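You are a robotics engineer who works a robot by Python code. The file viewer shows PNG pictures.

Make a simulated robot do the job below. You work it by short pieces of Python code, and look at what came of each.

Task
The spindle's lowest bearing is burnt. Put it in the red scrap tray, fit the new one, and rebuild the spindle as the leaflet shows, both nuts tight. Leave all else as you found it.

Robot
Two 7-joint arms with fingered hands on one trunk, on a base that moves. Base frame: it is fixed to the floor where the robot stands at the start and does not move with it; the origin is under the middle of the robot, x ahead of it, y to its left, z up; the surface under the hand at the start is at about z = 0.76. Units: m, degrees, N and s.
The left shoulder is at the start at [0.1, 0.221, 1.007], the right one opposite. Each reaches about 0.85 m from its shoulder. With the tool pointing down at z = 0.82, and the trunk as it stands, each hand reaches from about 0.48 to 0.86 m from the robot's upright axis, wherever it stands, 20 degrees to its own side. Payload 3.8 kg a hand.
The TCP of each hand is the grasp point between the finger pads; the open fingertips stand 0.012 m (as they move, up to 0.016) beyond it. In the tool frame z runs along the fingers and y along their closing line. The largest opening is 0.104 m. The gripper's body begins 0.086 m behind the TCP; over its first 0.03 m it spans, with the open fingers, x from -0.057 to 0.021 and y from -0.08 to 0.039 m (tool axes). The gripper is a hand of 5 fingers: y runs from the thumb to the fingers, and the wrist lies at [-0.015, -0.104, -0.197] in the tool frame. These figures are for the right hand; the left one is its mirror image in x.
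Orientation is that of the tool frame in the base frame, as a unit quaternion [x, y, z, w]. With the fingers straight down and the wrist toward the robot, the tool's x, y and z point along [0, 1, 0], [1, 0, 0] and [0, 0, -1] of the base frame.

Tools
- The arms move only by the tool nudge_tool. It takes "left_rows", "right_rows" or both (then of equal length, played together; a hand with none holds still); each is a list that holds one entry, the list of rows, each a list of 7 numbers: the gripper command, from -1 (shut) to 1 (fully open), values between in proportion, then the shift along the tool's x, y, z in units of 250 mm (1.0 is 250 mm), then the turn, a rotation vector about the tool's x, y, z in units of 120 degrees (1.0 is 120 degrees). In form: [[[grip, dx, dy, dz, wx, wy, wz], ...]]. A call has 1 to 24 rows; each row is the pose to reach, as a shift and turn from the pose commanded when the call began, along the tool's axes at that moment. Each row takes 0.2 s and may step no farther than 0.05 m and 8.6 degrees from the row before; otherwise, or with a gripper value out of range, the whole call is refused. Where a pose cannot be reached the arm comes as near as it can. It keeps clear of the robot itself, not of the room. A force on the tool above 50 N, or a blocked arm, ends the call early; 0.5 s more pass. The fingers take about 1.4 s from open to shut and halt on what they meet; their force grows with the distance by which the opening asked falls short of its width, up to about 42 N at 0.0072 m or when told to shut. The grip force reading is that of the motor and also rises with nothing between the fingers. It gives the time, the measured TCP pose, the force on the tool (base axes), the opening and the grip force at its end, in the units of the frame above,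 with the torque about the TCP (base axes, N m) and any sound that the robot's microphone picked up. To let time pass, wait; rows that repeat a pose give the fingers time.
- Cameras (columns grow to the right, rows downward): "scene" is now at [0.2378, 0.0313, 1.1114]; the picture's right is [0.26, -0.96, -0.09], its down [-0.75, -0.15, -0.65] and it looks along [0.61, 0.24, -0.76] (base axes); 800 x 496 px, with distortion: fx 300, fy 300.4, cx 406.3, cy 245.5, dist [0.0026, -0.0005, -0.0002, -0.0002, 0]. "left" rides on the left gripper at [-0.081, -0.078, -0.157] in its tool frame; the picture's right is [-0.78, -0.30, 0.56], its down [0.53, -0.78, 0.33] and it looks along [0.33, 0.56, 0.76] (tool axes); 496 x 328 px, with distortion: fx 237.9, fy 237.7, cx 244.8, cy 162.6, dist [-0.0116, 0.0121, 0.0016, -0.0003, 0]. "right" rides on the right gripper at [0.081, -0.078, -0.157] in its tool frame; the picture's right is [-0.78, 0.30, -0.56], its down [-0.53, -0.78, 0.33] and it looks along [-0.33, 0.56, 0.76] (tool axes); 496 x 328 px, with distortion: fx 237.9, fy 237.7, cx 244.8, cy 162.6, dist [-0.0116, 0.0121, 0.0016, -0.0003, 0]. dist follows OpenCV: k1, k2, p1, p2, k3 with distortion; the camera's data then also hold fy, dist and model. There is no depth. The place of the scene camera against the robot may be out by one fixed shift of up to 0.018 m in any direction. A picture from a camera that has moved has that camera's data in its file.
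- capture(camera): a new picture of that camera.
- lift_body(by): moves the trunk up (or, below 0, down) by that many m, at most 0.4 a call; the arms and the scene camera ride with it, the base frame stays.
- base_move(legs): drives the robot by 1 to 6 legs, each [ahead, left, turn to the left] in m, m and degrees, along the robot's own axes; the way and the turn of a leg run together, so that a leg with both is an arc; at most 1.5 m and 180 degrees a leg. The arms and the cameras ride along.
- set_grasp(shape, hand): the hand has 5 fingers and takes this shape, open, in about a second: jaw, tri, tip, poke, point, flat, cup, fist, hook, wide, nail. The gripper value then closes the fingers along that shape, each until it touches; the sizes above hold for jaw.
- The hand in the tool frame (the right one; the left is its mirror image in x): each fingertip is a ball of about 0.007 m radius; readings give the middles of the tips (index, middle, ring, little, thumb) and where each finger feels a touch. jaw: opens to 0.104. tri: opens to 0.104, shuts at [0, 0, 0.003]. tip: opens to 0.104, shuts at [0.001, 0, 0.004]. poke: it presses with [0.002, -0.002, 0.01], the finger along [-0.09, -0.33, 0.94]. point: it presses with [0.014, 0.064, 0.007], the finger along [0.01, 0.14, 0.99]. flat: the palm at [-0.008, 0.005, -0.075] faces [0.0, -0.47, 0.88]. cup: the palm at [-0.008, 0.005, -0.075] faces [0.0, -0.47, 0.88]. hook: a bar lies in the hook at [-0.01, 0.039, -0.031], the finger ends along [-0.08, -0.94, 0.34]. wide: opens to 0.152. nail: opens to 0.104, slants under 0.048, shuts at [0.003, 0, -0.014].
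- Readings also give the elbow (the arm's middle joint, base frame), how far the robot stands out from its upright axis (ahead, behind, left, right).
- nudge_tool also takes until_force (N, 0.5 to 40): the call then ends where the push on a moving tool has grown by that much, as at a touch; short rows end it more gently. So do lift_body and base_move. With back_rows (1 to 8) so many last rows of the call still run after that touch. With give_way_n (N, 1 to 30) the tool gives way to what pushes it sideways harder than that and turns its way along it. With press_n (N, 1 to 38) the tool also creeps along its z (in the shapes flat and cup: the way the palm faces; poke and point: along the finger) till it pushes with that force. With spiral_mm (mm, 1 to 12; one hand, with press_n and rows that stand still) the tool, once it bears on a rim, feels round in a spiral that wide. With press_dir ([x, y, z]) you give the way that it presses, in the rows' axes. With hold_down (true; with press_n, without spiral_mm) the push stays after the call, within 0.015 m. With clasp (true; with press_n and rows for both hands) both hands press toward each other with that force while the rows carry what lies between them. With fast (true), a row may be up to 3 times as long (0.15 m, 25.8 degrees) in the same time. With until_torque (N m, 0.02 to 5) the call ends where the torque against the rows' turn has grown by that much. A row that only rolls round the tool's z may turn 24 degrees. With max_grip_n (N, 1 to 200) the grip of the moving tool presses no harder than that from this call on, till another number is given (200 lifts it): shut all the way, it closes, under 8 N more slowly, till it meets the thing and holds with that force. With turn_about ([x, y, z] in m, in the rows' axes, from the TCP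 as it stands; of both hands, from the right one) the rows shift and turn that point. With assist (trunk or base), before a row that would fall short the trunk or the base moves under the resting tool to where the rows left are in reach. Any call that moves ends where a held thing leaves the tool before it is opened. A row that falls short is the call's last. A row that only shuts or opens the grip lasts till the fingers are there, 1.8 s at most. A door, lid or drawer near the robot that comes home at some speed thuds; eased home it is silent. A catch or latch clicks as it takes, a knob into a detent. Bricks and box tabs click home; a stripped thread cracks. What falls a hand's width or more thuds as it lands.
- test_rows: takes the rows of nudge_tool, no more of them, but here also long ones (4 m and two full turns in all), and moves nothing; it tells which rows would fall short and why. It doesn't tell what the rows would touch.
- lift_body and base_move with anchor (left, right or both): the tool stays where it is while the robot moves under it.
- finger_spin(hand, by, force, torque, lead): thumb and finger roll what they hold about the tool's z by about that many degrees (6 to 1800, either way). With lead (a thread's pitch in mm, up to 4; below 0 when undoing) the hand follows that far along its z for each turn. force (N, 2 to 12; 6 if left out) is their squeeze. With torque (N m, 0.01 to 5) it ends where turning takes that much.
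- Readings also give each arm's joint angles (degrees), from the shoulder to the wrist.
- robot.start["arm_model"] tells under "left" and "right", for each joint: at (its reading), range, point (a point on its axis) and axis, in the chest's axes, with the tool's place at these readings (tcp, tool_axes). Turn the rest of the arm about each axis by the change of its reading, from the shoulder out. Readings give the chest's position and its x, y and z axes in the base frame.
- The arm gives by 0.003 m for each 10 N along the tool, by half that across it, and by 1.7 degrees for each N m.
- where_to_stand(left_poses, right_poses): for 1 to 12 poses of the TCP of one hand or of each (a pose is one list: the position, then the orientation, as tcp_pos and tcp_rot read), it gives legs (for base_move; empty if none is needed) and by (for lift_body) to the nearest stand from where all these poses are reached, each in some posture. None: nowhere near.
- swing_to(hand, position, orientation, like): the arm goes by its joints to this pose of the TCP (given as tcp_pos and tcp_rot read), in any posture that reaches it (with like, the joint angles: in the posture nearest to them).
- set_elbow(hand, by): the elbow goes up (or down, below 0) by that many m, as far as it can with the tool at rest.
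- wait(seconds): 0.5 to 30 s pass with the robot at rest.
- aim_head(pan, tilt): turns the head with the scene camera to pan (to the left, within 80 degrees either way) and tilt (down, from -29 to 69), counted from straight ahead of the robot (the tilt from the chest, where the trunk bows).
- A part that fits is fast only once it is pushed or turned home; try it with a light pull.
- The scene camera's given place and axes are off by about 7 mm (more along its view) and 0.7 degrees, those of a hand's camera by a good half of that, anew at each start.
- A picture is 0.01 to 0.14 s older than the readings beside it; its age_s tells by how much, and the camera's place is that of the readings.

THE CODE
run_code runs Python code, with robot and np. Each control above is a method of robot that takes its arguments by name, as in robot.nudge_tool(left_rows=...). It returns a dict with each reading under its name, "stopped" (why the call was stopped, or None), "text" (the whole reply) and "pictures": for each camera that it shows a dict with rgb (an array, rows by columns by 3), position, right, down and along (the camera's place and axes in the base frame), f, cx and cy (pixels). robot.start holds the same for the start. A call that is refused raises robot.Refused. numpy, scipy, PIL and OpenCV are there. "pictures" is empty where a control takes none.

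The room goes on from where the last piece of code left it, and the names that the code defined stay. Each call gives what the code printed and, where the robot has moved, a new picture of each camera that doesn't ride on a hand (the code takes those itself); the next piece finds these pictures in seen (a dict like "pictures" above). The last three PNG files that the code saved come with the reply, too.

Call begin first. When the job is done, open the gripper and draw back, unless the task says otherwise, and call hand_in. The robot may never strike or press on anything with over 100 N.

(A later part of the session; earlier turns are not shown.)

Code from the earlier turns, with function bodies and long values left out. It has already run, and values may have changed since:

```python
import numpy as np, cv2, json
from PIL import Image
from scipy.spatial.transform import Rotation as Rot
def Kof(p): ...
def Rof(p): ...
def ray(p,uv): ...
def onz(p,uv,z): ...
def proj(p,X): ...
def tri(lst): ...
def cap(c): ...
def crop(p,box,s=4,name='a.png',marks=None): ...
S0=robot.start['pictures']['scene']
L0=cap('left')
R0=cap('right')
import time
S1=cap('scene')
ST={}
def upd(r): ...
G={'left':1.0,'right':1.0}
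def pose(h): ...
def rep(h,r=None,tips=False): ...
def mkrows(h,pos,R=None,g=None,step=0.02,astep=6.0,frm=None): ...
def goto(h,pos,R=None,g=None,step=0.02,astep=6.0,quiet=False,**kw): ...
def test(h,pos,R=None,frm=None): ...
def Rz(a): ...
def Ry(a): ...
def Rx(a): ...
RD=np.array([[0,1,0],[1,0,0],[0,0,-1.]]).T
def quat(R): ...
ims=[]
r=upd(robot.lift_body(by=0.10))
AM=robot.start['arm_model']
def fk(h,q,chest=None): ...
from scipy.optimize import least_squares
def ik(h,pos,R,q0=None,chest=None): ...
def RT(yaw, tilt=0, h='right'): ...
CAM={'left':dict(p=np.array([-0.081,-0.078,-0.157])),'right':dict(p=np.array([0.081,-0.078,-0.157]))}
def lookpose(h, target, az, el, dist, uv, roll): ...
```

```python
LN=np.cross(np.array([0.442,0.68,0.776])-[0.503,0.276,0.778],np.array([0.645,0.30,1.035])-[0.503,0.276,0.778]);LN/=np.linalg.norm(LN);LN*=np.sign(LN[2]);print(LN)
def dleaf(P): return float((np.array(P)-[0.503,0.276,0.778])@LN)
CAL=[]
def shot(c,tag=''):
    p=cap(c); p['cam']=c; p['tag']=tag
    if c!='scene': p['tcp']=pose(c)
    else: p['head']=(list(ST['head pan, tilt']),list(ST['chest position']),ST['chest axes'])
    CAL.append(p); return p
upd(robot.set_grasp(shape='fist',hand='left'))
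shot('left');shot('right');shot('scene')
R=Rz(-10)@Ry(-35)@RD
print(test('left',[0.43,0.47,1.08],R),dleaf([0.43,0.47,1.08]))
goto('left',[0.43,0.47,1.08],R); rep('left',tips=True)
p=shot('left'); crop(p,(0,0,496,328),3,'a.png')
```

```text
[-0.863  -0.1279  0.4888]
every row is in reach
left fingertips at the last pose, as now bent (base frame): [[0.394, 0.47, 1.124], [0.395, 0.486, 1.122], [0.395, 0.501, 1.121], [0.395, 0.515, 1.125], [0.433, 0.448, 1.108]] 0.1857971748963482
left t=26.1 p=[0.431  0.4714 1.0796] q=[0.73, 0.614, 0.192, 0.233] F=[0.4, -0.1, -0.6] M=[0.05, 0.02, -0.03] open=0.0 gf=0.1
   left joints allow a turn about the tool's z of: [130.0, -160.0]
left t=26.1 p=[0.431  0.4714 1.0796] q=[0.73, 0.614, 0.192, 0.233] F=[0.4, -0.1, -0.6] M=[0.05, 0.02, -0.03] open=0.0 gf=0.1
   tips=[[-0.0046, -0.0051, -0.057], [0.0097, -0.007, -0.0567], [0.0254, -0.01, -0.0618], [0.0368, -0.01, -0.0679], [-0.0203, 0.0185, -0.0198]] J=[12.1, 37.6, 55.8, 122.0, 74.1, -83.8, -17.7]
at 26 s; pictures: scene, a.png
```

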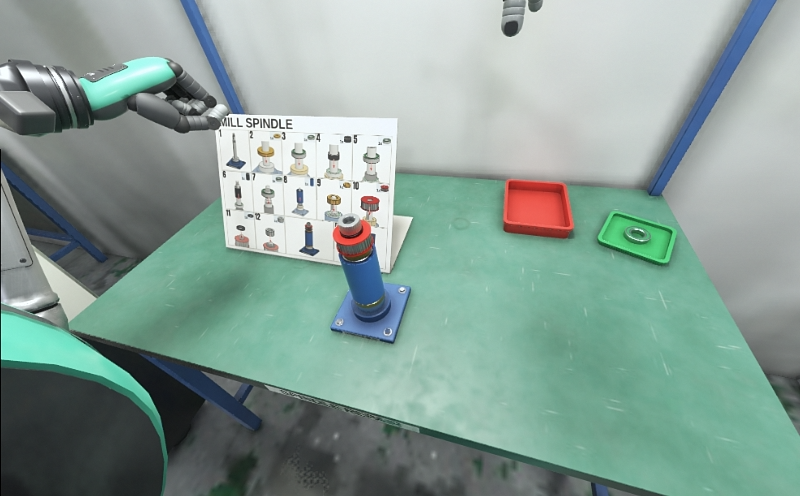

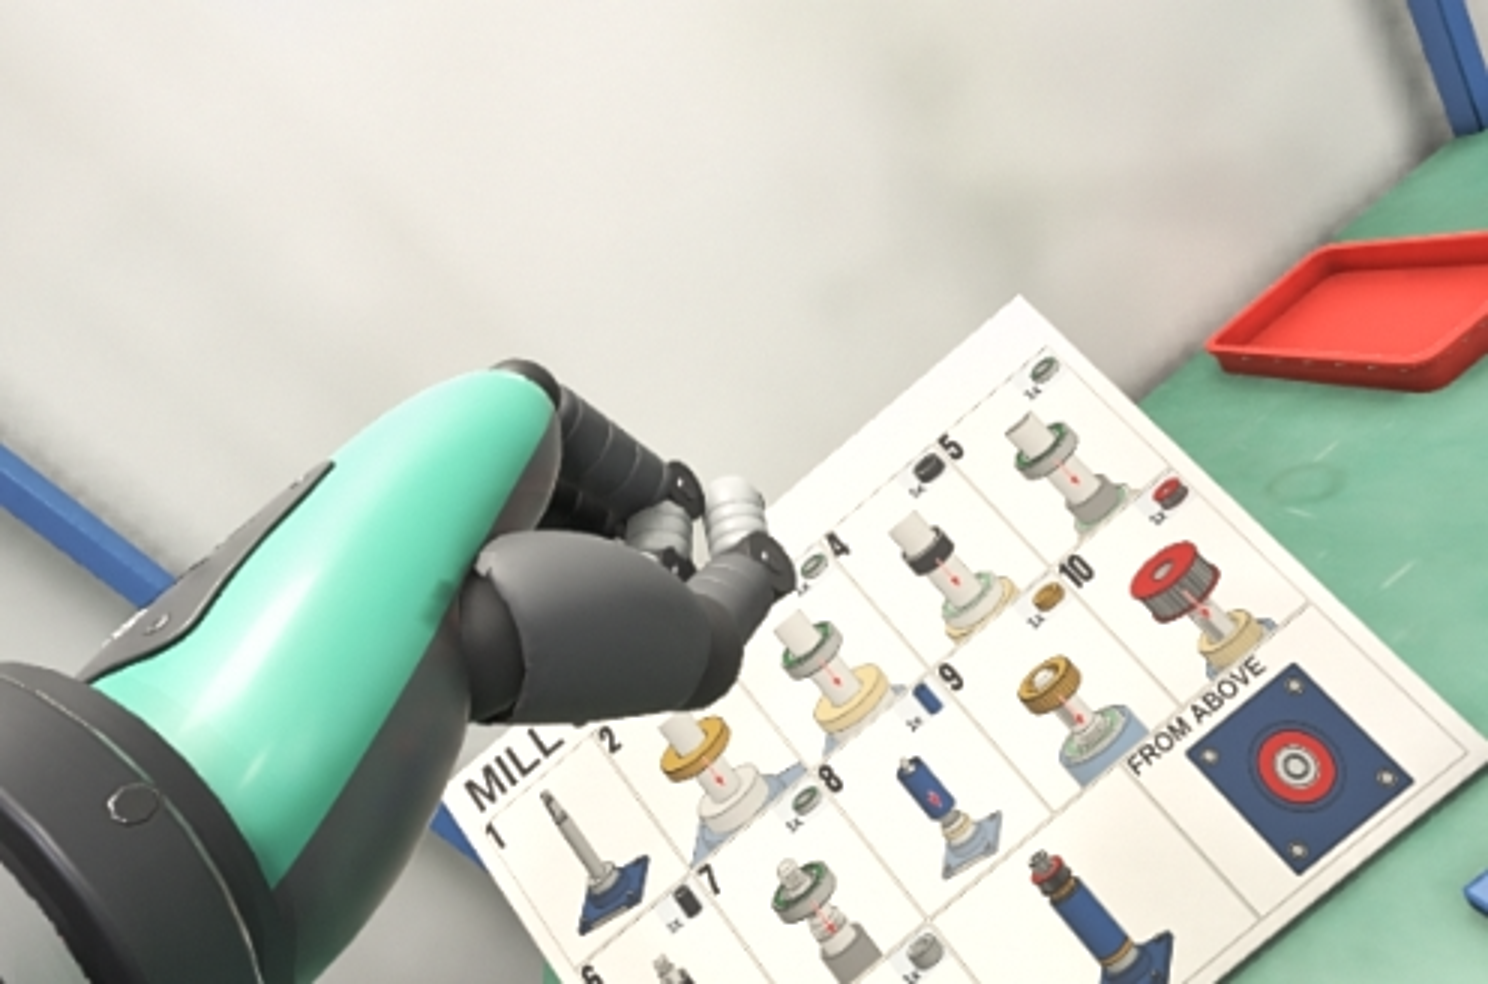

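```python
SP=np.array([0.416,0.266])
def handpts(h,P,R,zt=-0.012,ymax=0.041):
    s=1 if h=='right' else -1
    pts=[[s*x,y,z] for x in(-0.058,0.028) for y in(-0.052,ymax) for z in(zt,-0.129)]+[list(CAM[h]['p'])]
    return np.array(pts)@R.T+P
for tgt,az,el,dist,roll in [([0.57,0.40,0.93],-5,30,0.19,0),([0.57,0.40,0.93],-5,30,0.19,30),([0.57,0.40,0.93],-5,30,0.19,60),([0.55,0.54,0.93],5,30,0.18,30),([0.55,0.54,0.93],5,30,0.18,60)]:
    P,R=lookpose('left',tgt,az,el,dist,(385,200),roll)
    q,e,pts=ik('left',P,R); hp=handpts('left',P,R)
    print(P,np.round(q),round(e,1),'dleaf',min(dleaf(x) for x in hp),'cam',hp[-1],np.linalg.norm(hp[:,:2]-SP,axis=1).min())
```

```text
[0.5551 0.4986 0.9322] [  2.  32.  32. 108.  48. -34.  13.] 0.0 dleaf -0.007920650570858091 cam [0.4061 0.4143 1.025 ] 0.14867225854540297
[0.5792 0.4884 0.9753] [ 10.  36.  31. 103.  68. -40. -29.] 0.0 dleaf -0.0037251105467526837 cam [0.4061 0.4143 1.025 ] 0.14867225854540297
[0.5959 0.4549 1.0092] [ 17.  42.  26. 101.  78. -48. -58.] 0.0 dleaf 0.008491994574730086 cam [0.4061 0.4143 1.025 ] 0.14867225854540297
[0.5523 0.6294 0.9703] [ 17.  37.  42.  86.  72. -45. -43.] 0.0 dleaf 0.007405508133305579 cam [0.3947 0.5264 1.02  ] 0.26128270454938884
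[0.5746 0.5993 1.0042] [ 22.  43.  36.  84.  81. -53. -70.] 0.0 dleaf 0.009806590444654283 cam [0.3947 0.5264 1.02  ] 0.26128270454938884
at 26 s; pictures: none, as the robot has not moved
```

```python
ims=[]
for tgt,az,el,dist,roll in [([0.55,0.54,0.93],5,30,0.225,45),([0.57,0.38,0.93],-8,30,0.235,45)]:
    P,R=lookpose('left',tgt,az,el,dist,(385,200),roll)
    hp=handpts('left',P,R); print(min(dleaf(x) for x in hp),hp[-1])
    goto('left',P,R)
    p=shot('left'); ims.append(p)
# rectify
O=np.array([0.442,0.68,0.776]); ex=np.array([0.503,0.276,0.778])-O; ex/=np.linalg.norm(ex); ey=np.cross(LN,ex)
def rect(p,u0,u1,v0,v1,s=5000):
    U,V=np.meshgrid(np.arange(u0,u1,1/s),np.arange(v1,v0,-1/s))
    X=O+U[...,None]*ex+V[...,None]*ey
    uv=proj(p,X.reshape(-1,3)).reshape(*U.shape,2).astype(np.float32)
    return cv2.remap(p['rgb'],uv[...,0],uv[...,1],cv2.INTER_CUBIC)
Image.fromarray(rect(ims[0],-0.01,0.27,0,0.28)).save('a.png')
Image.fromarray(rect(ims[1],0.15,0.43,0,0.28)).save('b.png')
```

```text
0.053277525075299946 [0.3559 0.523  1.0425]
left t=28.8 p=[0.5238 0.6125 1.0132] q=[0.68, 0.608, 0.355, 0.203] F=[-0.5, -0.1, 0.5] M=[0.02, 0.02, -0.01] open=0.0 gf=0.0
   left joints allow a turn about the tool's z of: [150.0, -270.0]
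0.042783064295741566 [0.3685 0.4083 1.0475]
left t=30.7 p=[0.5562 0.4592 1.0137] q=[0.742, 0.53, 0.329, 0.246] F=[-0.8, 1.0, -0.2] M=[0.0, 0.05, -0.03] open=0.0 gf=0.1
   left joints allow a turn about the tool's z of: [160.0, -280.0]
at 31 s; pictures: scene, a.png, b.png
```

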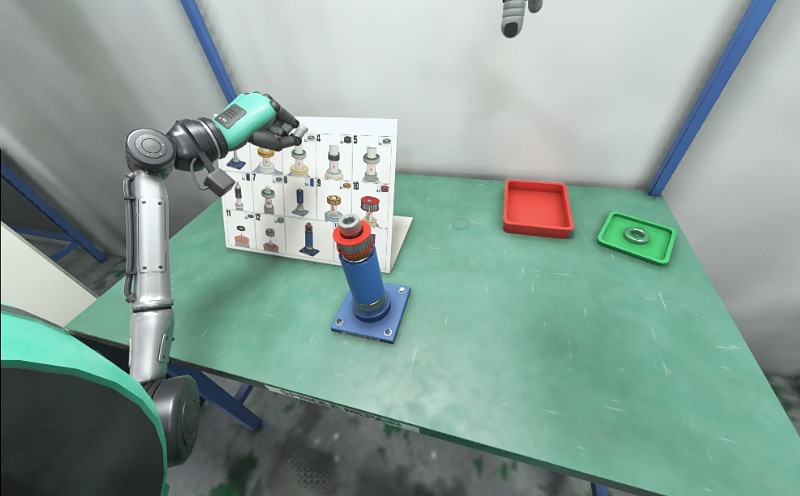

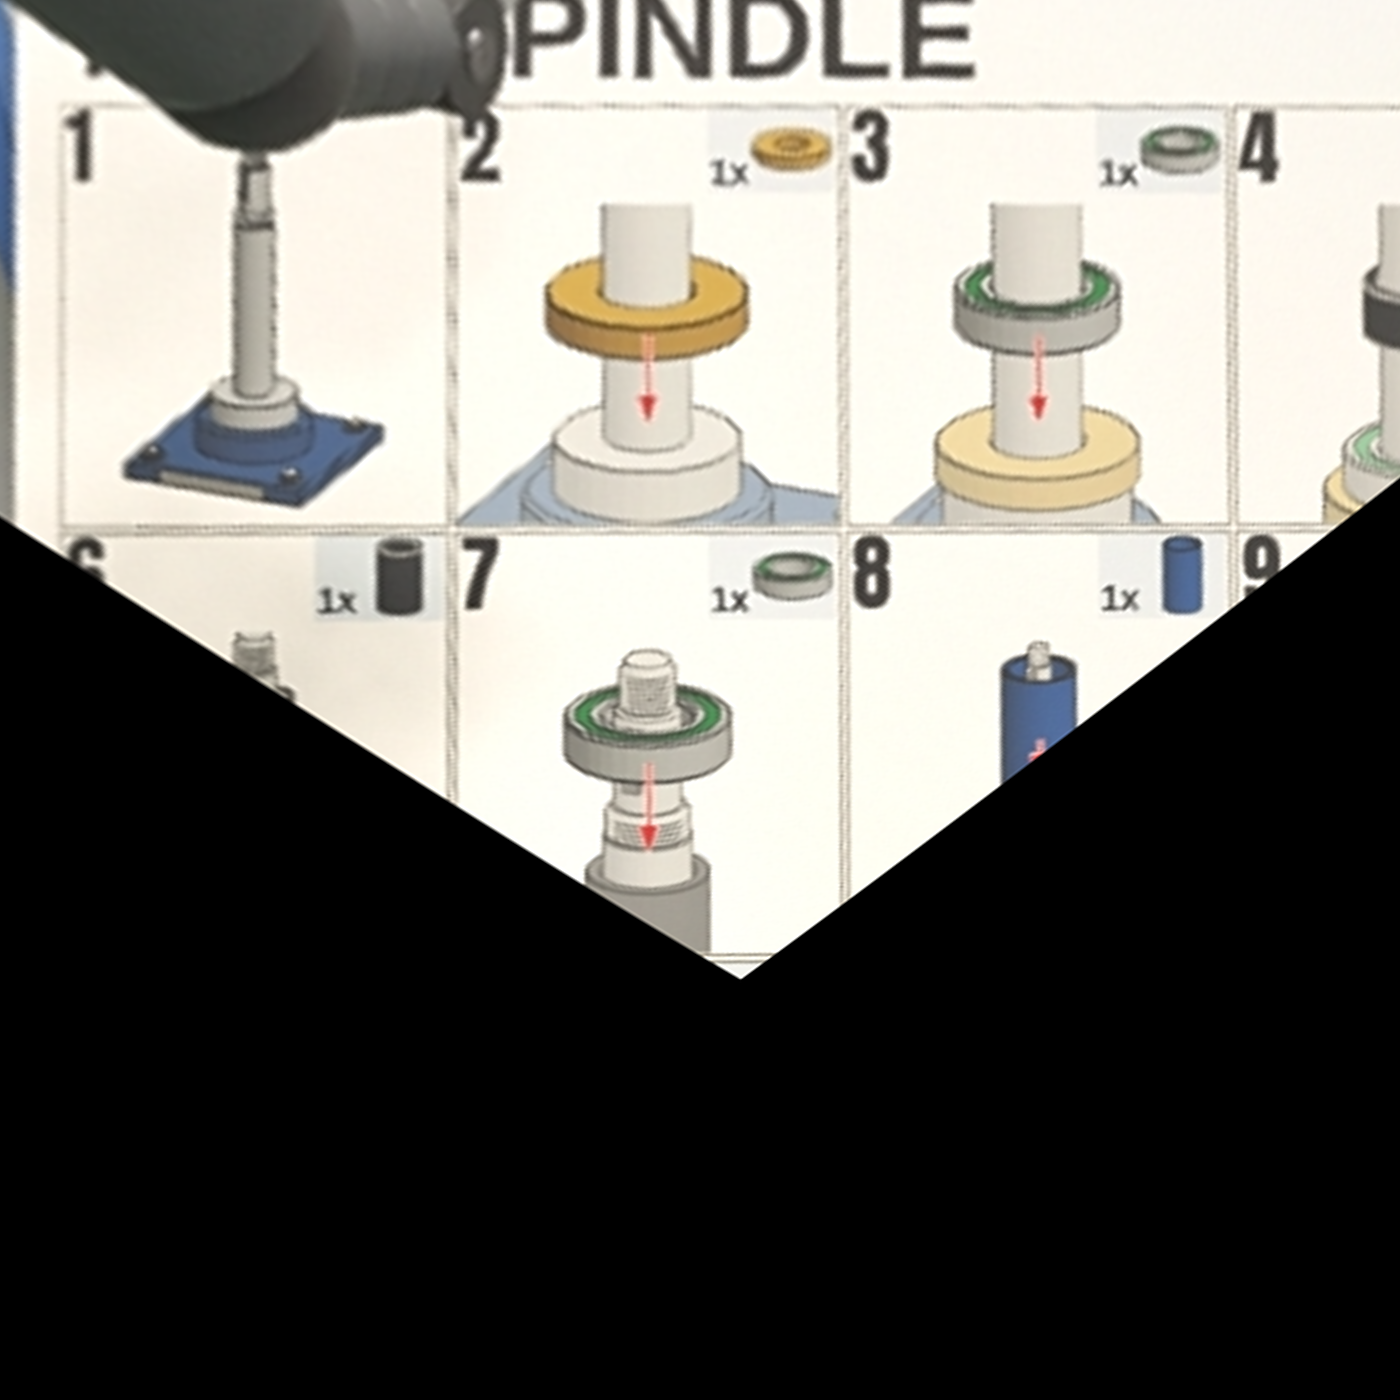

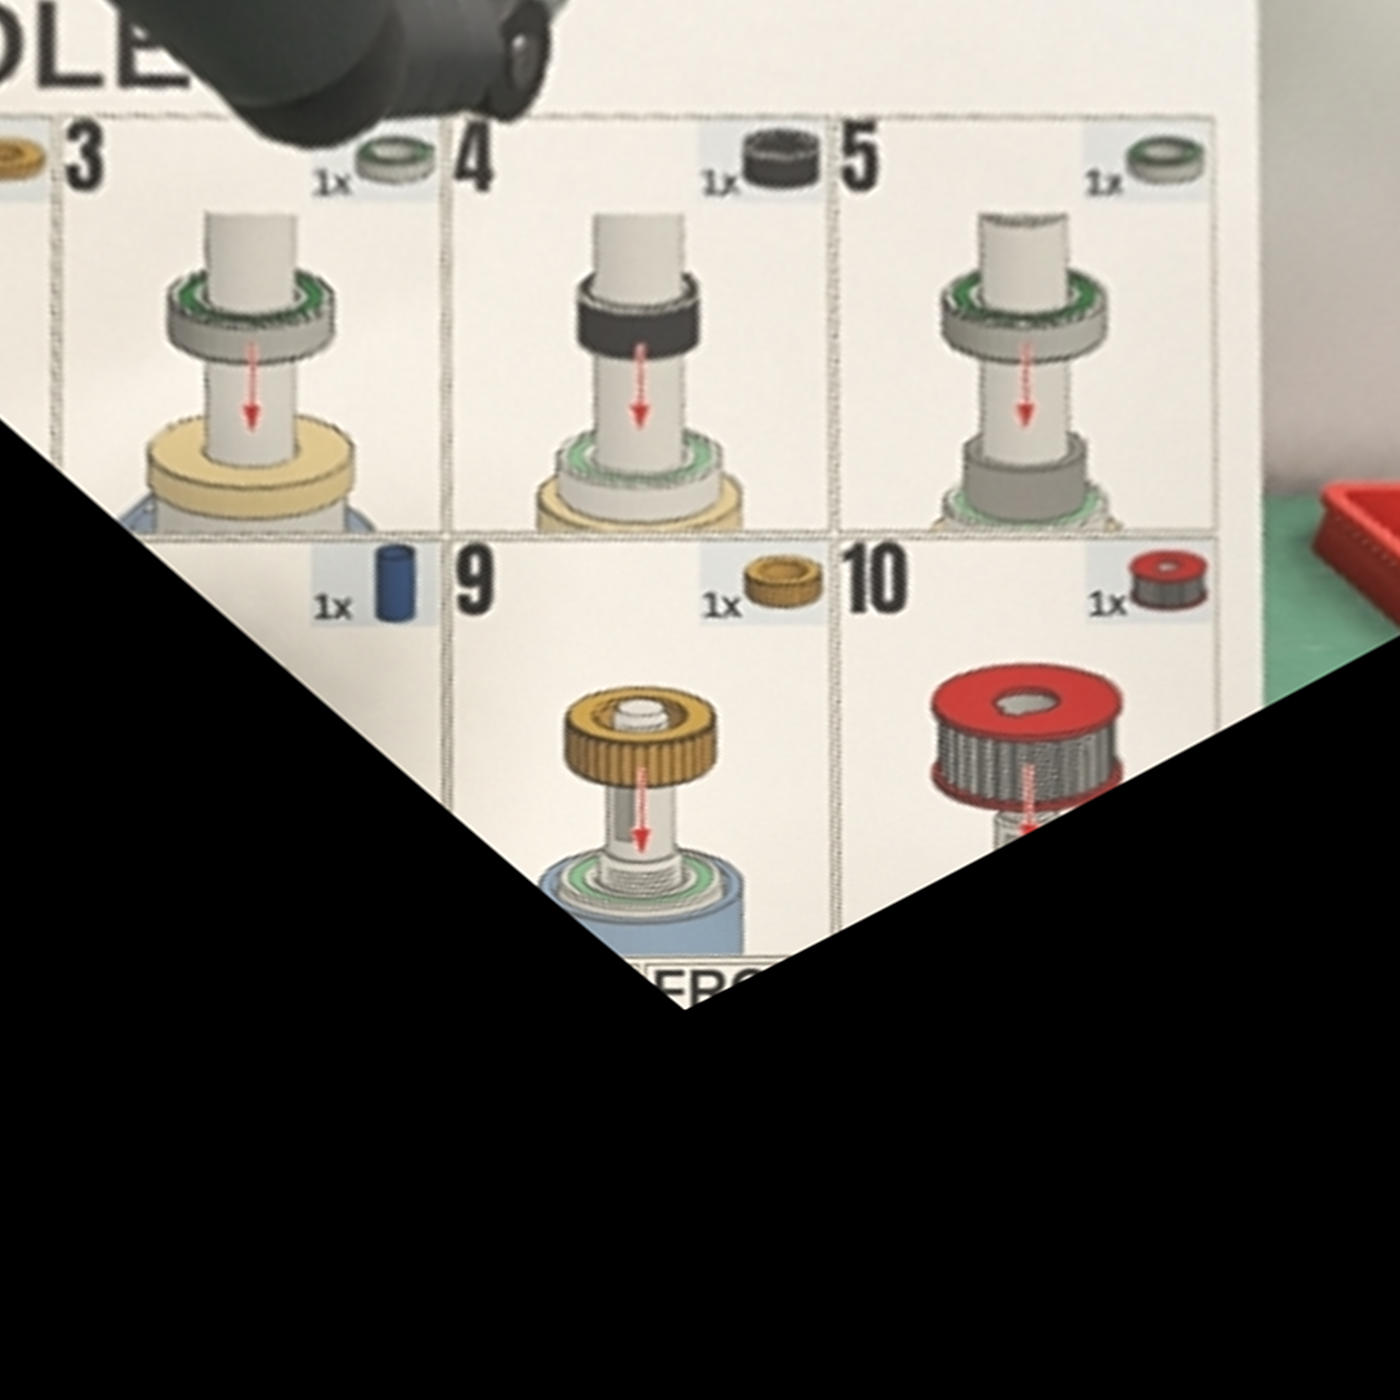

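```python
ims=[]
for tgt,az,el,dist,roll,uv in [([0.416,0.266,0.93],-50,40,0.29,30,(370,170)),([0.416,0.266,0.90],-25,35,0.30,0,(380,170)),([0.416,0.266,0.90],-65,25,0.30,20,(370,170)),([0.416,0.266,0.90],-45,12,0.27,0,(370,160))]:
    P,R=lookpose('left',tgt,az,el,dist,uv,roll)
    hp=handpts('left',P,R); q,e,pts=ik('left',P,R)
    print(P,min(dleaf(x) for x in hp),np.linalg.norm(hp[:,:2]-SP,axis=1).min(),hp[:,2].min(),e,pts[3],pts[5])
    if min(dleaf(x) for x in hp)<0.04 or np.linalg.norm(hp[:,:2]-SP,axis=1).min()<0.08: print('skip'); continue
    goto('left',P,R)
    p=shot('left'); ims.append(p['rgb'])
while len(ims)<4: ims.append(ims[0]*0)
Image.fromarray(np.vstack([np.hstack(ims[:2]),np.hstack(ims[2:])])).resize((1488,984),Image.BICUBIC).save('a.png')
```

```text
[0.4351 0.3865 1.0204] 0.1224607877749547 0.08208337748589808 1.0040419095419126 0.00023126484776093146 [0.0404 0.4682 0.9661] [0.3141 0.5341 1.1371]
left t=32.8 p=[0.4333 0.3845 1.0228] q=[0.896, 0.357, 0.099, 0.244] F=[0.0, -0.1, 0.6] M=[-0.01, 0.01, 0.0] open=0.0 gf=0.0
   left joints allow a turn about the tool's z of: [140.0, -160.0]
[0.3416 0.4045 0.9507] 0.17544593436110603 0.13223710583260337 0.9134508320431053 0.001993675129620131 [-0.0809  0.3123  0.8812] [0.153  0.4683 1.0528]
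left t=35.1 p=[0.3423 0.4064 0.9507] q=[0.641, 0.697, 0.044, 0.318] F=[-0.1, -0.7, 0.0] M=[-0.04, -0.04, 0.01] open=0.0 gf=0.0
   left joints allow a turn about the tool's z of: [190.0, -10.0]
[0.4517 0.4113 0.9561] 0.06941544165939872 0.1198550259023447 0.9187705725670533 0.0004774241674065496 [0.0796 0.4472 0.9392] [0.3578 0.6042 1.0195]
left t=37.5 p=[0.4516 0.411  0.9552] q=[0.874, 0.294, 0.032, 0.384] F=[-0.8, 0.3, -0.6] M=[0.0, -0.01, 0.0] open=0.0 gf=0.1
   left joints allow a turn about the tool's z of: [70.0, -230.0]
[0.4033 0.4036 0.884 ] 0.07326248046066142 0.12595432257821465 0.8253913436259641 0.00022335913506571294 [-0.0077  0.3333  0.8616] [0.2358 0.5499 0.9091]
left t=39.1 p=[0.4029 0.4037 0.8851] q=[0.704, 0.516, -0.005, 0.487] F=[0.5, 1.4, -0.1] M=[0.0, 0.01, -0.01] open=0.0 gf=0.1
   left joints allow a turn about the tool's z of: [140.0, -200.0]
at 39 s; pictures: scene, a.png
```

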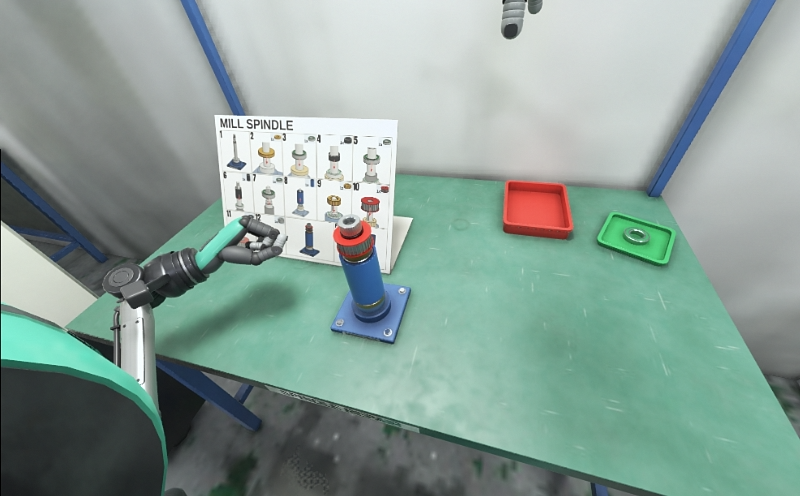

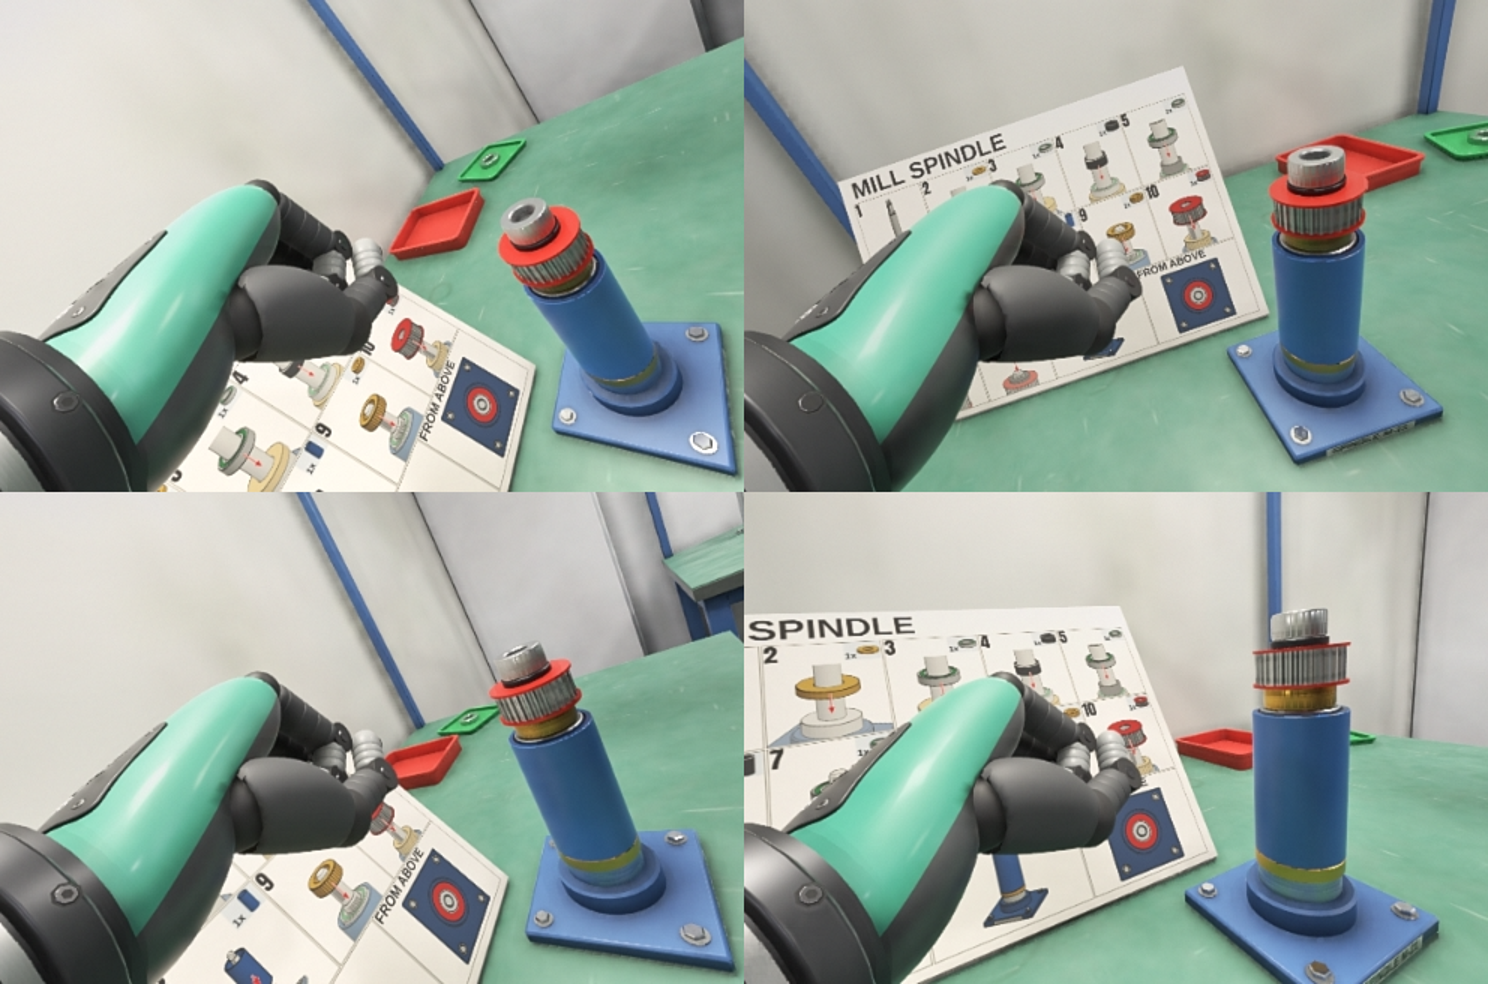

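```python
PL,RL=lookpose('left',[0.416,0.266,0.96],-42,12,0.26,(385,150),0)
hp=handpts('left',PL,RL);print(PL,min(dleaf(x) for x in hp),np.linalg.norm(hp[:,:2]-SP,axis=1).min())
goto('left',PL,RL); shot('left')
plans=[]
for tgt,az,el,dist,roll,uv in [([0.416,0.266,0.90],60,60,0.36,-30,(125,170)),([0.416,0.266,0.90],30,55,0.33,-30,(125,170)),([0.416,0.266,0.90],45,45,0.30,0,(115,170)),([0.416,0.266,0.90],70,35,0.30,-20,(115,170)),([0.416,0.266,0.90],85,25,0.30,-30,(115,170)),([0.416,0.266,0.90],60,20,0.28,-10,(115,170))]:
    P,R=lookpose('right',tgt,az,el,dist,uv,roll)
    hp=handpts('right',P,R,0.011,0.074); q,e,pts=ik('right',P,R)
    print(P,np.round(q),round(min(dleaf(x) for x in hp),3),round(np.linalg.norm(hp[:,:2]-SP,axis=1).min(),3),round(hp[:,2].min(),3),round(e,1),pts[3],pts[5],hp[-1])
    plans.append((P,R))
print(CAL[2]['position'])
```

```text
[0.4031 0.4067 0.9364] 0.10263480959626689 0.12898857091015836
left t=40.0 p=[0.4039 0.4055 0.9359] q=[0.685, 0.558, 0.018, 0.469] F=[0.6, 0.0, -0.5] M=[-0.03, -0.03, 0.03] open=0.0 gf=0.0
   left joints allow a turn about the tool's z of: [150.0, -180.0]
[0.4525 0.1527 1.071 ] [ 116.   19.  -86.  103.  -98.   55. -146.] 0.123 0.064 1.051 0.0 [ 0.3298 -0.2912  1.2079] [0.3883 0.0305 1.247 ] [0.326  0.1101 1.2118]
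[0.3932 0.1509 1.0388] [ 127.   11.  -94.  119. -119.   73.  -89.] 0.165 0.064 1.014 0.0 [ 0.318  -0.2505  1.256 ] [0.2637 0.0698 1.2021] [0.2521 0.1714 1.1703]
[0.3993 0.1217 0.9713] [ 116.   21. -105.  132. -147.   71.  -59.] 0.13 0.111 0.925 0.0 [ 0.3306 -0.2995  1.1974] [0.261  0.0092 1.1063] [0.266  0.116  1.1121]
[0.4691 0.1341 0.9772] [  85.   36.  -84.  116. -139.   27. -132.] 0.079 0.091 0.931 0.0 [ 0.3039 -0.3686  1.0636] [ 0.3941 -0.0521  1.0758] [0.332  0.0351 1.0721]
[0.4991 0.1477 0.9726] [ 107.   28. -114.   96. -134.  -20. -135.] 0.052 0.086 0.927 0.0 [ 0.3269 -0.3351  1.1478] [ 0.4796 -0.0664  1.0342] [ 0.3923 -0.0049  1.0268]
[0.4429 0.1246 0.9248] [  21.   20.  -44.  123. -164.   30. -153.] 0.078 0.108 0.862 0.0 [ 0.1326 -0.3004  0.852 ] [ 0.3226 -0.0585  0.9697] [0.2844 0.0381 0.9958]
[0.1684 0.0465 1.2444]
at 40 s; pictures: scene
```

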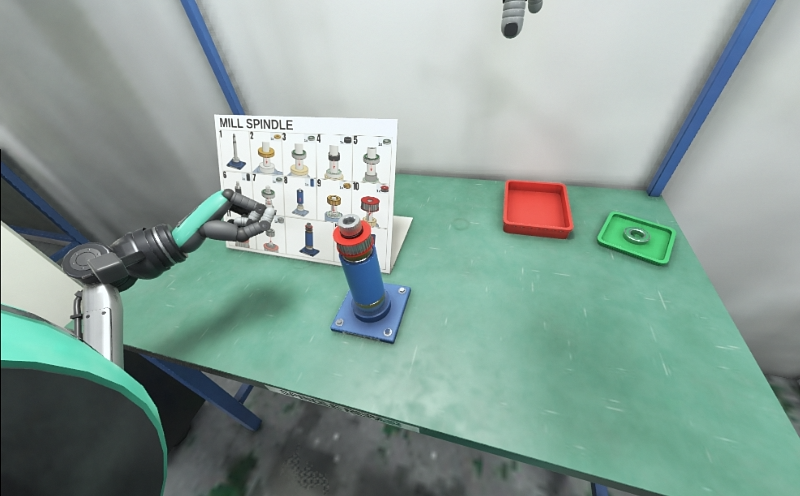

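```python
ims=[]
G['right']=-0.3
seq=[plans[0],(np.array([0.45,0.14,1.05]),RT(20,0)),(np.array([0.45,0.13,0.98]),RT(20,35)),plans[3],(np.array([0.47,0.13,0.93]),RT(45,35)),(np.array([0.50,0.12,0.97]),RT(55,0))]
for P,R in seq:
    r=goto('right',P,R); print('   ',ST['right_joint angles'],ST['chest position'])
    if r['stopped']: break
    p=shot('right'); ims.append(p['rgb'])
while len(ims)<6: ims.append(ims[0]*0)
Image.fromarray(np.vstack([np.hstack(ims[:3]),np.hstack(ims[3:])])).save('a.png')
```

```text
right t=42.5 p=[0.4527 0.154  1.071 ] q=[0.28, 0.956, 0.084, 0.035] F=[0.9, -0.4, -0.6] M=[0.01, 0.01, -0.01] open=0.0356 gf=0.2
   right joints allow a turn about the tool's z of: [140.0, -10.0]
    [106.6, 18.3, -76.8, 102.9, -104.4, 62.4, -147.9] [0.0184, -0.0002, 1.1309]
right t=44.3 p=[0.4516 0.1392 1.0502] q=[0.575, 0.818, -0.001, -0.002] F=[0.7, -0.7, 0.5] M=[-0.02, -0.01, 0.0] open=0.0356 gf=0.0
   right joints allow a turn about the tool's z of: [80.0, -50.0]
    [113.8, 8.5, -82.6, 98.6, -109.3, 85.1, -108.5] [0.0183, 0.0, 1.1309]
right t=45.9 p=[0.4474 0.1297 0.98  ] q=[0.549, 0.78, 0.171, -0.248] F=[-0.1, 0.5, -0.7] M=[0.03, 0.0, 0.0] open=0.0356 gf=0.0
   right joints allow a turn about the tool's z of: [360.0, -40.0]
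    [91.1, 30.0, -80.1, 113.9, -117.9, 54.6, -98.9] [0.0185, -0.0006, 1.1309]
right t=48.1 p=[0.4701 0.1347 0.9784] q=[0.264, 0.914, 0.308, 0.018] F=[1.2, -0.7, 1.0] M=[0.0, -0.04, -0.01] open=0.0356 gf=0.2
   right joints allow a turn about the tool's z of: [360.0, -130.0]
    [88.3, 36.0, -86.8, 115.7, -140.9, 24.8, -128.5] [0.0184, -0.0002, 1.1309]
right t=50.1 p=[0.4703 0.1304 0.9289] q=[0.364, 0.881, 0.114, -0.281] F=[-0.1, 0.5, -0.1] M=[0.01, -0.02, 0.0] open=0.0356 gf=0.1
   right joints allow a turn about the tool's z of: [140.0, -10.0]
    [97.6, 26.0, -94.4, 93.0, -72.8, 38.2, -155.9] [0.0187, -0.0001, 1.1309]
right t=51.9 p=[0.5009 0.1195 0.9708] q=[0.302, 0.953, -0.002, 0.001] F=[0.3, 0.8, -0.3] M=[-0.02, -0.01, -0.02] open=0.0356 gf=0.0
   right joints allow a turn about the tool's z of: [130.0, -10.0]
    [115.3, 17.4, -100.5, 93.8, -90.8, 49.3, -154.1] [0.0181, 0.0001, 1.1309]
at 52 s; pictures: scene, a.png
```

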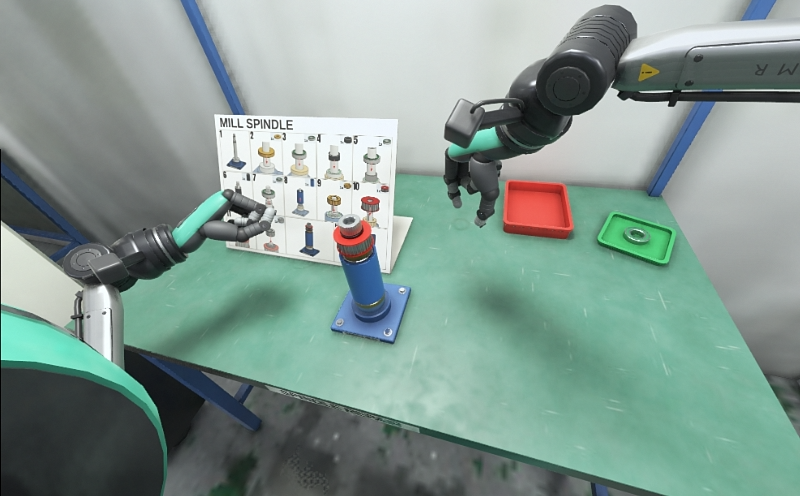

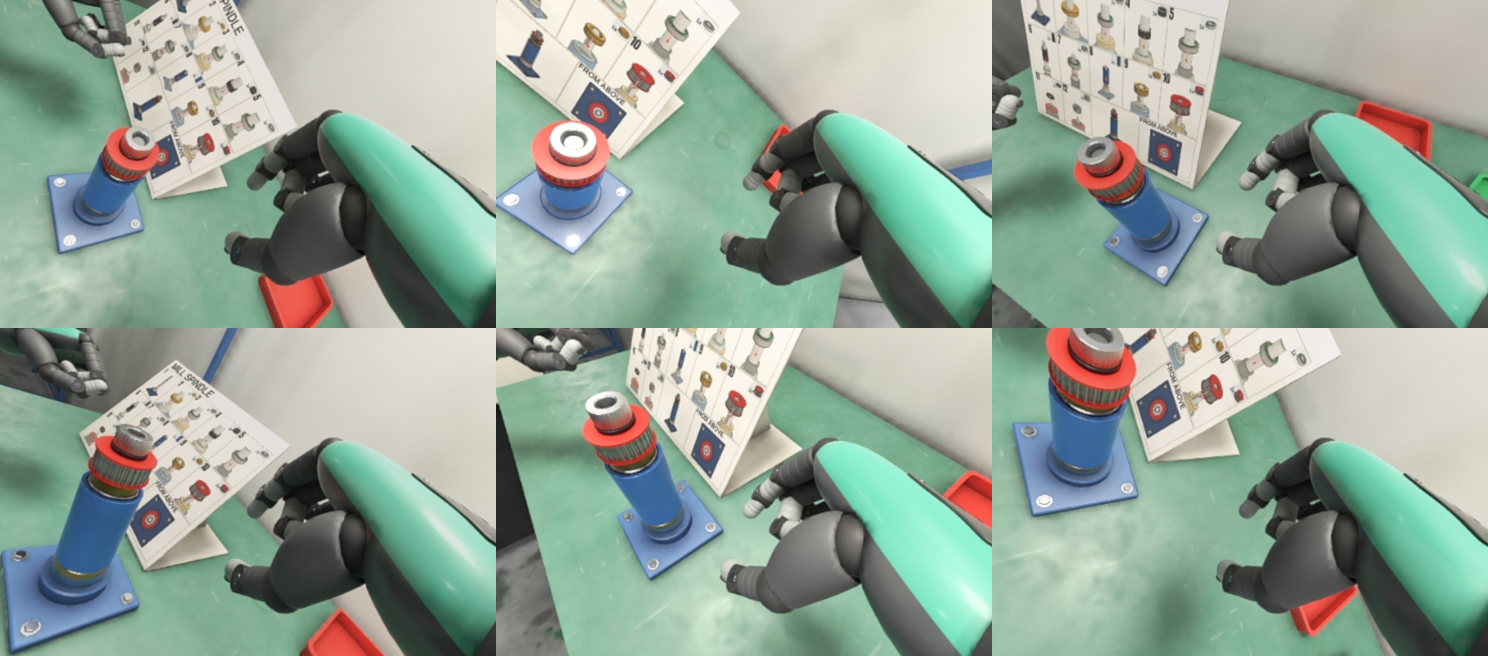

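```python
for p,c in((S0,'scene'),(S1,'scene'),(L0,'left'),(R0,'right')):
    p['cam']=c; CAL.append(p)
COR={c:np.zeros(6) for c in('scene','left','right')}
def fix(p,c=None,extra=None):
    c=c or p['cam']; x=COR[c] if extra is None else extra
    R=Rof(p); q=dict(p); q['position']=np.array(p['position'])+R@x[:3]
    R2=R@Rot.from_rotvec(x[3:]).as_matrix(); q['right'],q['down'],q['along']=R2.T; return q
def gray(p):
    if 'g' not in p: p['g']=cv2.cvtColor(p['rgb'],cv2.COLOR_RGB2GRAY).astype(np.float32)
    return p['g']
def patch(p,X,e1,e2,half,res):
    n=int(round(half/res)); a=np.arange(-n,n+1)*res
    U,V=np.meshgrid(a,a); P=X+U[...,None]*e1+V[...,None]*e2
    if ((X-p['position'])@p['along'])<0.05: return None
    uv=proj(p,P.reshape(-1,3)).reshape(*U.shape,2).astype(np.float32)
    H,W=p['rgb'].shape[:2]
    m=n//2
    c=uv[m:-m,m:-m] 
    if c[...,0].min()<1 or c[...,1].min()<1 or c[...,0].max()>W-2 or c[...,1].max()>H-2: return None
    im=cv2.remap(gray(p),uv[...,0],uv[...,1],cv2.INTER_CUBIC,borderMode=cv2.BORDER_REPLICATE)
    return cv2.GaussianBlur(im,(0,0),1.0)-cv2.GaussianBlur(im,(0,0),6)
def sub(m):
    _,v,_,(x,y)=cv2.minMaxLoc(m)
    if x in(0,m.shape[1]-1) or y in(0,m.shape[0]-1): return None
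    dx=(m[y,x-1]-m[y,x+1])/(2*(m[y,x-1]-2*v+m[y,x+1])); dy=(m[y-1,x]-m[y+1,x])/(2*(m[y-1,x]-2*v+m[y+1,x]))
    return v,x+dx-(m.shape[1]-1)/2,y+dy-(m.shape[0]-1)/2
def match(views,pts,half,srch,res=0.001,thr=0.72):
    tracks=[]
    for X,e1,e2 in pts:
        ps=[patch(p,X,e1,e2,half+srch,res) for p in views]
        k=int(round(srch/res)); best=None
        ids=[i for i,a in enumerate(ps) if a is not None]
        for r in ids[::2]:
            t=ps[r][k:-k,k:-k]
            if t.std()<1.2: continue
            obs=[]
            for i in ids:
                s=sub(cv2.matchTemplate(ps[i],t,cv2.TM_CCOEFF_NORMED))
                if s and s[0]>thr: obs.append((i,proj(views[i],X+s[1]*res*e1+s[2]*res*e2)[0],s[0]))
            sc=sum(o[2] for o in obs)
            if best is None or sc>best[0]: best=(sc,obs)
        if best and len(best[1])>=4: tracks.append((X,best[1]))
    return tracks
lp=[(O+u*ex+v*ey,ex,ey) for u in np.arange(0.03,0.39,0.03) for v in np.arange(0.03,0.28,0.03)]
t0=time.time()
views=[fix(p) for p in CAL]
tracks=match(views,lp,0.022,0.016)
print(len(tracks),time.time()-t0,np.bincount([o[0] for t in tracks for o in t[1]],minlength=len(CAL)),[p['cam'][0] for p in CAL])
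```

```text
108 17.711031675338745 [64  6 98 72 33 30 26 49 16 36 37 93 27 83 82 57 22 92 94 65  0] ['l', 'r', 's', 'l', 'l', 'l', 'l', 'l', 'l', 'l', 'l', 'r', 'r', 'r', 'r', 'r', 'r', 's', 's', 'l', 'r']
at 52 s; pictures: none, as the robot has not moved
```

```python
from scipy.sparse import lil_matrix
cams=['scene','left','right']
def ba(tracks,verbose=True):
    nv=len(CAL); nt=len(tracks)
    vi=np.array([o[0] for t in tracks for o in t[1]]); ti=np.array([k for k,t in enumerate(tracks) for o in t[1]])
    xy=np.array([cv2.undistortPoints(np.array([[o[1]]],float),Kof(CAL[o[0]]),np.array(CAL[o[0]]['dist'],float))[0,0] for t in tracks for o in t[1]])
    ff=np.array([CAL[i]['f'] for i in vi]); ci=np.array([cams.index(p['cam']) for p in CAL])
    Rs=np.array([Rof(p) for p in CAL]); Ps=np.array([p['position'] for p in CAL])
    def f(x):
        c=x[:18].reshape(3,6); v=x[18:18+6*nv].reshape(nv,6); X=x[18+6*nv:].reshape(nt,3)
        e=c[ci]+v; P=Ps+np.einsum('nij,nj->ni',Rs,e[:,:3]); R=Rs@Rot.from_rotvec(e[:,3:]).as_matrix()
        Xc=np.einsum('nji,nj->ni',R[vi],X[ti]-P[vi]); r=(Xc[:,:2]/Xc[:,2:]-xy)*ff[:,None]/0.3
        n=np.linalg.norm(r,axis=1,keepdims=True); r=r*np.sqrt(np.log1p(n**2/2)*2/(n**2+1e-12))
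        sv=np.where(ci[:,None]==0,[[.003]*3+[.004]*3],[[.0005]*3+[.002]*3])
        return np.r_[r.ravel(),(c/np.array([[.012]*3+[.012]*3,[.004]*3+[.007]*3,[.004]*3+[.007]*3])).ravel(),(v/sv).ravel()]
    x0=np.r_[np.concatenate([COR[c] for c in cams]),np.zeros(6*nv),np.array([t[0] for t in tracks]).ravel()]
    no=len(vi); S=lil_matrix((2*no+18+6*nv,len(x0)))
    for k in range(no):
        S[2*k:2*k+2,6*ci[vi[k]]:6*ci[vi[k]]+6]=1; S[2*k:2*k+2,18+6*vi[k]:24+6*vi[k]]=1; S[2*k:2*k+2,18+6*nv+3*ti[k]:21+6*nv+3*ti[k]]=1
    for k in range(18+6*nv): S[2*no+k,k]=1
    from scipy.optimize._numdiff import approx_derivative,group_columns
    S=S.tocsr(); gr=group_columns(S); x=x0.copy(); lam=1e-3; import scipy.sparse as sp, scipy.sparse.linalg as spl
    cur=f(x)
    for it in range(60):
        J=approx_derivative(f,x,method='2-point',abs_step=1e-7,sparsity=(S,gr)); H=(J.T@J).tocsc(); g=J.T@cur
        while lam<1e6:
            dx=-spl.spsolve(H+lam*sp.diags(H.diagonal()+1),g); new=f(x+dx)
            if new@new<cur@cur: break
            lam*=5
        if lam>=1e6: break
        d=cur@cur-new@new; x=x+dx; cur=new; lam=max(lam/5,1e-9)
        if d<1e-3: break
    c=x[:18].reshape(3,6); v=x[18:18+6*nv].reshape(nv,6)
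    for k,cn in enumerate(cams): COR[cn]=c[k].copy(); print(cn,c[k][:3]*1000,np.degrees(c[k][3:]))
    rr=np.linalg.norm(cur[:2*no].reshape(-1,2),axis=1)*0.3; print('median px',np.median(rr),it)
    if verbose:
        for i in range(nv): print(i,CAL[i]['cam'],(vi==i).sum(),np.round(v[i,:3]*1000,1),np.round(np.degrees(v[i,3:]),2))
    return x[18+6*nv:].reshape(nt,3),v
Xs,V=ba(tracks,False)
c0=np.median(Xs,0); A=Xs-c0; d=A@LN; ok=abs(d-np.median(d))<0.005
c0=Xs[ok].mean(0); n=np.linalg.svd(Xs[ok]-c0)[2][2]; n*=np.sign(n[2]); print(n,c0,np.std((Xs[ok]-c0)@n))
O2=O-n*((O-c0)@n); ex2=np.cross([0,0,1.],n);ex2/=np.linalg.norm(ex2); ex2*=np.sign(ex2@ex); ey2=np.cross(n,ex2)
lp=[(O2+u*ex2+v*ey2,ex2,ey2) for u in np.arange(0.03,0.39,0.03) for v in np.arange(0.03,0.28,0.03)]
views=[fix(p,extra=COR[p['cam']]+V[i]) for i,p in enumerate(CAL)]
for p,q in zip(CAL,views): q['g']=gray(p)
tr1=match(views,lp,0.02,0.005,thr=0.8)
for nm,l in dict(br=[(0,None)]).items(): pass
print('leaf BR',tri([(fix(S0),(320,230)),(fix(L0),(357,138)),(fix(R0),(33,184))]))
print('leaf back',tri([(fix(S0),(348,163)),(fix(R0),(94,97)),(fix(S1),(549,275))]))
print('top',tri([(fix(S0),(214,141)),(fix(L0),(375,112))]))
```

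```text
scene [ 7.0843 14.7445 -4.5382] [ 0.1764 -0.3512  0.3891]
left [ 1.7533 -2.6263 -0.8847] [-0.2611  0.1577  0.1923]
right [-3.5466  1.2568 13.6968] [-0.0699 -0.1815  0.014 ]
median px 0.08626232380538423 35
[-0.8546 -0.14    0.5001] [0.5452 0.5007 0.9005] 0.00022306668253882465
leaf BR (array([0.5039, 0.2761, 0.7676]), [np.float64(0.0008177224968777023), np.float64(0.00037039636327600113), np.float64(0.0008946818907070441)])
leaf back (array([0.6926, 0.3047, 0.7636]), [np.float64(0.0023105658631161516), np.float64(0.0006069427769955592), np.float64(0.0021497189691058725)])
top (array([0.4146, 0.264 , 0.9795]), [np.float64(0.0009835983585340358), np.float64(0.0009835983585341627)])
at 52 s; pictures: none, as the robot has not moved
```

```python
E1,E2=np.array([1.,0,0]),np.array([0,1.,0])
tp=[(np.array([x,y,0.763]),E1,E2) for x in np.arange(0.32,0.8,0.04) for y in np.arange(-0.2,0.24,0.04) if not(x<0.5 and y>0.18)]
tp+=[(np.array([x,y,0.763]),E1,E2) for x in np.arange(0.28,0.44,0.04) for y in np.arange(0.38,0.6,0.04)]
tr2=match(views,tp,0.025,0.008,res=0.001,thr=0.6)
print(len(tr1),len(tr2))
Xs,V=ba(tr1+tr2)
zt=Xs[len(tr1):]; print(np.percentile(zt[:,2],[10,25,50,75,90]))
```

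```text
108 74
scene [ 6.7225 15.2313 -5.2186] [ 0.2126 -0.3142  0.3455]
left [ 1.6003 -2.0206 -1.2506] [-0.1873  0.1613  0.1649]
right [-3.5696  1.1235 13.4155] [-0.0613 -0.1496 -0.0209]
median px 0.06277314146271601 18
0 left 101 [0.2 0.  0.7] [-0.06 -0.08 -0.04]
1 right 59 [-0.  -0.4 -0. ] [ 0.11 -0.01  0.05]
2 scene 165 [0.5 1.1 0.8] [0.01 0.01 0.01]
3 left 80 [-0.  -0.1  0.2] [ 0.04 -0.02 -0.03]
4 left 36 [ 0.1  0.4 -0.2] [-0.11  0.02 -0.01]
5 left 32 [-0.2 -0.6  0.3] [ 0.08 -0.08 -0.08]
6 left 49 [-0.5 -0.1 -0.7] [0.07 0.07 0.04]
7 left 58 [ 0.4 -0.2  0.1] [0.04 0.02 0.06]
8 left 29 [-0.3  0.4 -0.2] [-0.03  0.07  0.07]
9 left 43 [0.1 0.2 0.6] [-0.11  0.04  0.03]
10 left 38 [ 0.5 -0.3 -0.6] [ 0.07 -0.01 -0.01]
11 right 119 [-0.1  0.5  0.2] [-0.11 -0.07  0.  ]
12 right 55 [ 0.1  0.2 -0.4] [-0.02 -0.08 -0.04]
13 right 91 [0.1 0.4 0.1] [-0.04  0.04 -0.  ]
14 right 86 [-0.5 -0.4 -0.3] [ 0.02 -0.08  0.01]
15 right 62 [-0.2  0.1  0.9] [-0.05  0.01 -0.06]
16 right 41 [ 0.3 -0.1 -0.5] [0.02 0.02 0.02]
17 scene 156 [2.9 0.3 2.2] [ 0.02 -0.03  0.04]
18 scene 132 [-2.9 -0.4 -3.3] [-0.01 -0.01 -0.01]
19 left 90 [-0.2  0.2 -0.3] [-0.01 -0.02 -0.01]
20 right 45 [ 0.2 -0.2  0.3] [0.07 0.17 0.02]
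[0.7605 0.7612 0.7614 0.7617 0.7621]
at 52 s; pictures: none, as the robot has not moved
```

```python
ZT=0.7614
VW=[fix(p,extra=COR[p['cam']]+V[i]) for i,p in enumerate(CAL)]
def side(p,ax,z0,z1,hw=0.04,s=6000,circ=None,grid=True):
    d=np.array([ax[0],ax[1],0])-np.array([*p['position'][:2],0]); d/=np.linalg.norm(d); e=np.array([d[1],-d[0],0])
    U,Z=np.meshgrid(np.arange(-hw,hw,1/s),np.arange(z1,z0,-1/s))
    X=np.array([ax[0],ax[1],0])+U[...,None]*e+Z[...,None]*np.array([0,0,1.])
    uv=proj(p,X.reshape(-1,3)).reshape(*U.shape,2).astype(np.float32)
    im=cv2.remap(p['rgb'],uv[...,0],uv[...,1],cv2.INTER_CUBIC)
    if grid:
        for z in np.arange(np.ceil(z0*100)/100,z1,0.01):
            y=int(round((z1-z)*s)); cv2.line(im,(0,y),(14,y),(255,0,255),1); cv2.putText(im,f'{z:.2f}',(15,y+4),0,0.4,(255,0,255),1)
            cv2.line(im,(int(hw*s)-3,y),(int(hw*s)+3,y),(255,0,255),1)
        for u in np.arange(-np.floor(hw*100)/100,hw,0.01):
            x=int(round((u+hw)*s))
            for y in range(0,im.shape[0],8): im[y,min(x,im.shape[1]-1)]=(255,0,255)
    if circ:
        for (r_,z) in circ:
            for a in np.arange(0,360,6):
                P=np.array([ax[0]+r_*np.cos(np.radians(a)),ax[1]+r_*np.sin(np.radians(a)),z]); v=P-p['position']
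                t=((np.array([ax[0],ax[1],0])-p['position'])@d)/(v@d); Q=p['position']+t*v
                cv2.circle(im,(int(round(((Q-[ax[0],ax[1],0])@e+hw)*s)),int(round((z1-Q[2])*s))),1,(255,255,0),-1)
    return im
def top(p,c,z,hw=0.04,s=6000,rings=(),grid=True):
    A,B=np.meshgrid(np.arange(hw,-hw,-1/s),np.arange(hw,-hw,-1/s))  # up=+x, left=+y
    X=np.stack([c[0]+B,c[1]+A,np.full_like(A,z)],-1)
    uv=proj(p,X.reshape(-1,3)).reshape(*A.shape,2).astype(np.float32)
    im=cv2.remap(p['rgb'],uv[...,0],uv[...,1],cv2.INTER_CUBIC); m=int(round(hw*s))
    if grid:
        for k in np.arange(-np.floor(hw*200)/200,hw,0.005):
            j=int(round(m+k*s)); cv2.line(im,(j,m-2),(j,m+2),(255,0,255),1); cv2.line(im,(m-2,j),(m+2,j),(255,0,255),1)
    for r_ in rings:
        for a in np.arange(0,360,8): cv2.circle(im,(int(round(m+r_*s*np.cos(np.radians(a)))),int(round(m+r_*s*np.sin(np.radians(a))))),1,(255,255,0),-1)
    return im
def save(ims,name='a.png',ncol=None):
    h=max(i.shape[0] for i in ims); w=max(i.shape[1] for i in ims); ncol=ncol or len(ims)
    if ncol==len(ims): out=np.hstack([np.pad(i,((0,h-i.shape[0]),(0,0),(0,0))) for i in ims])
    else:
        ims=[np.pad(i,((0,h-i.shape[0]),(0,w-i.shape[1]),(0,0))) for i in ims]
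        while len(ims)%ncol: ims.append(ims[0]*0)
        out=np.vstack([np.hstack(ims[k:k+ncol]) for k in range(0,len(ims),ncol)])
    Image.fromarray(out).save(name)
SP=np.array([0.4146,0.264])
save([side(VW[i],SP,0.76,0.995) for i in(10,9,14)],'a.png')
save([top(VW[i],SP,0.9795,0.03,7000,rings=(0.015,)) for i in(6,7,11,12,13,15)],'b.png',3)
```

```text
at 52 s; pictures: a.png, b.png
```

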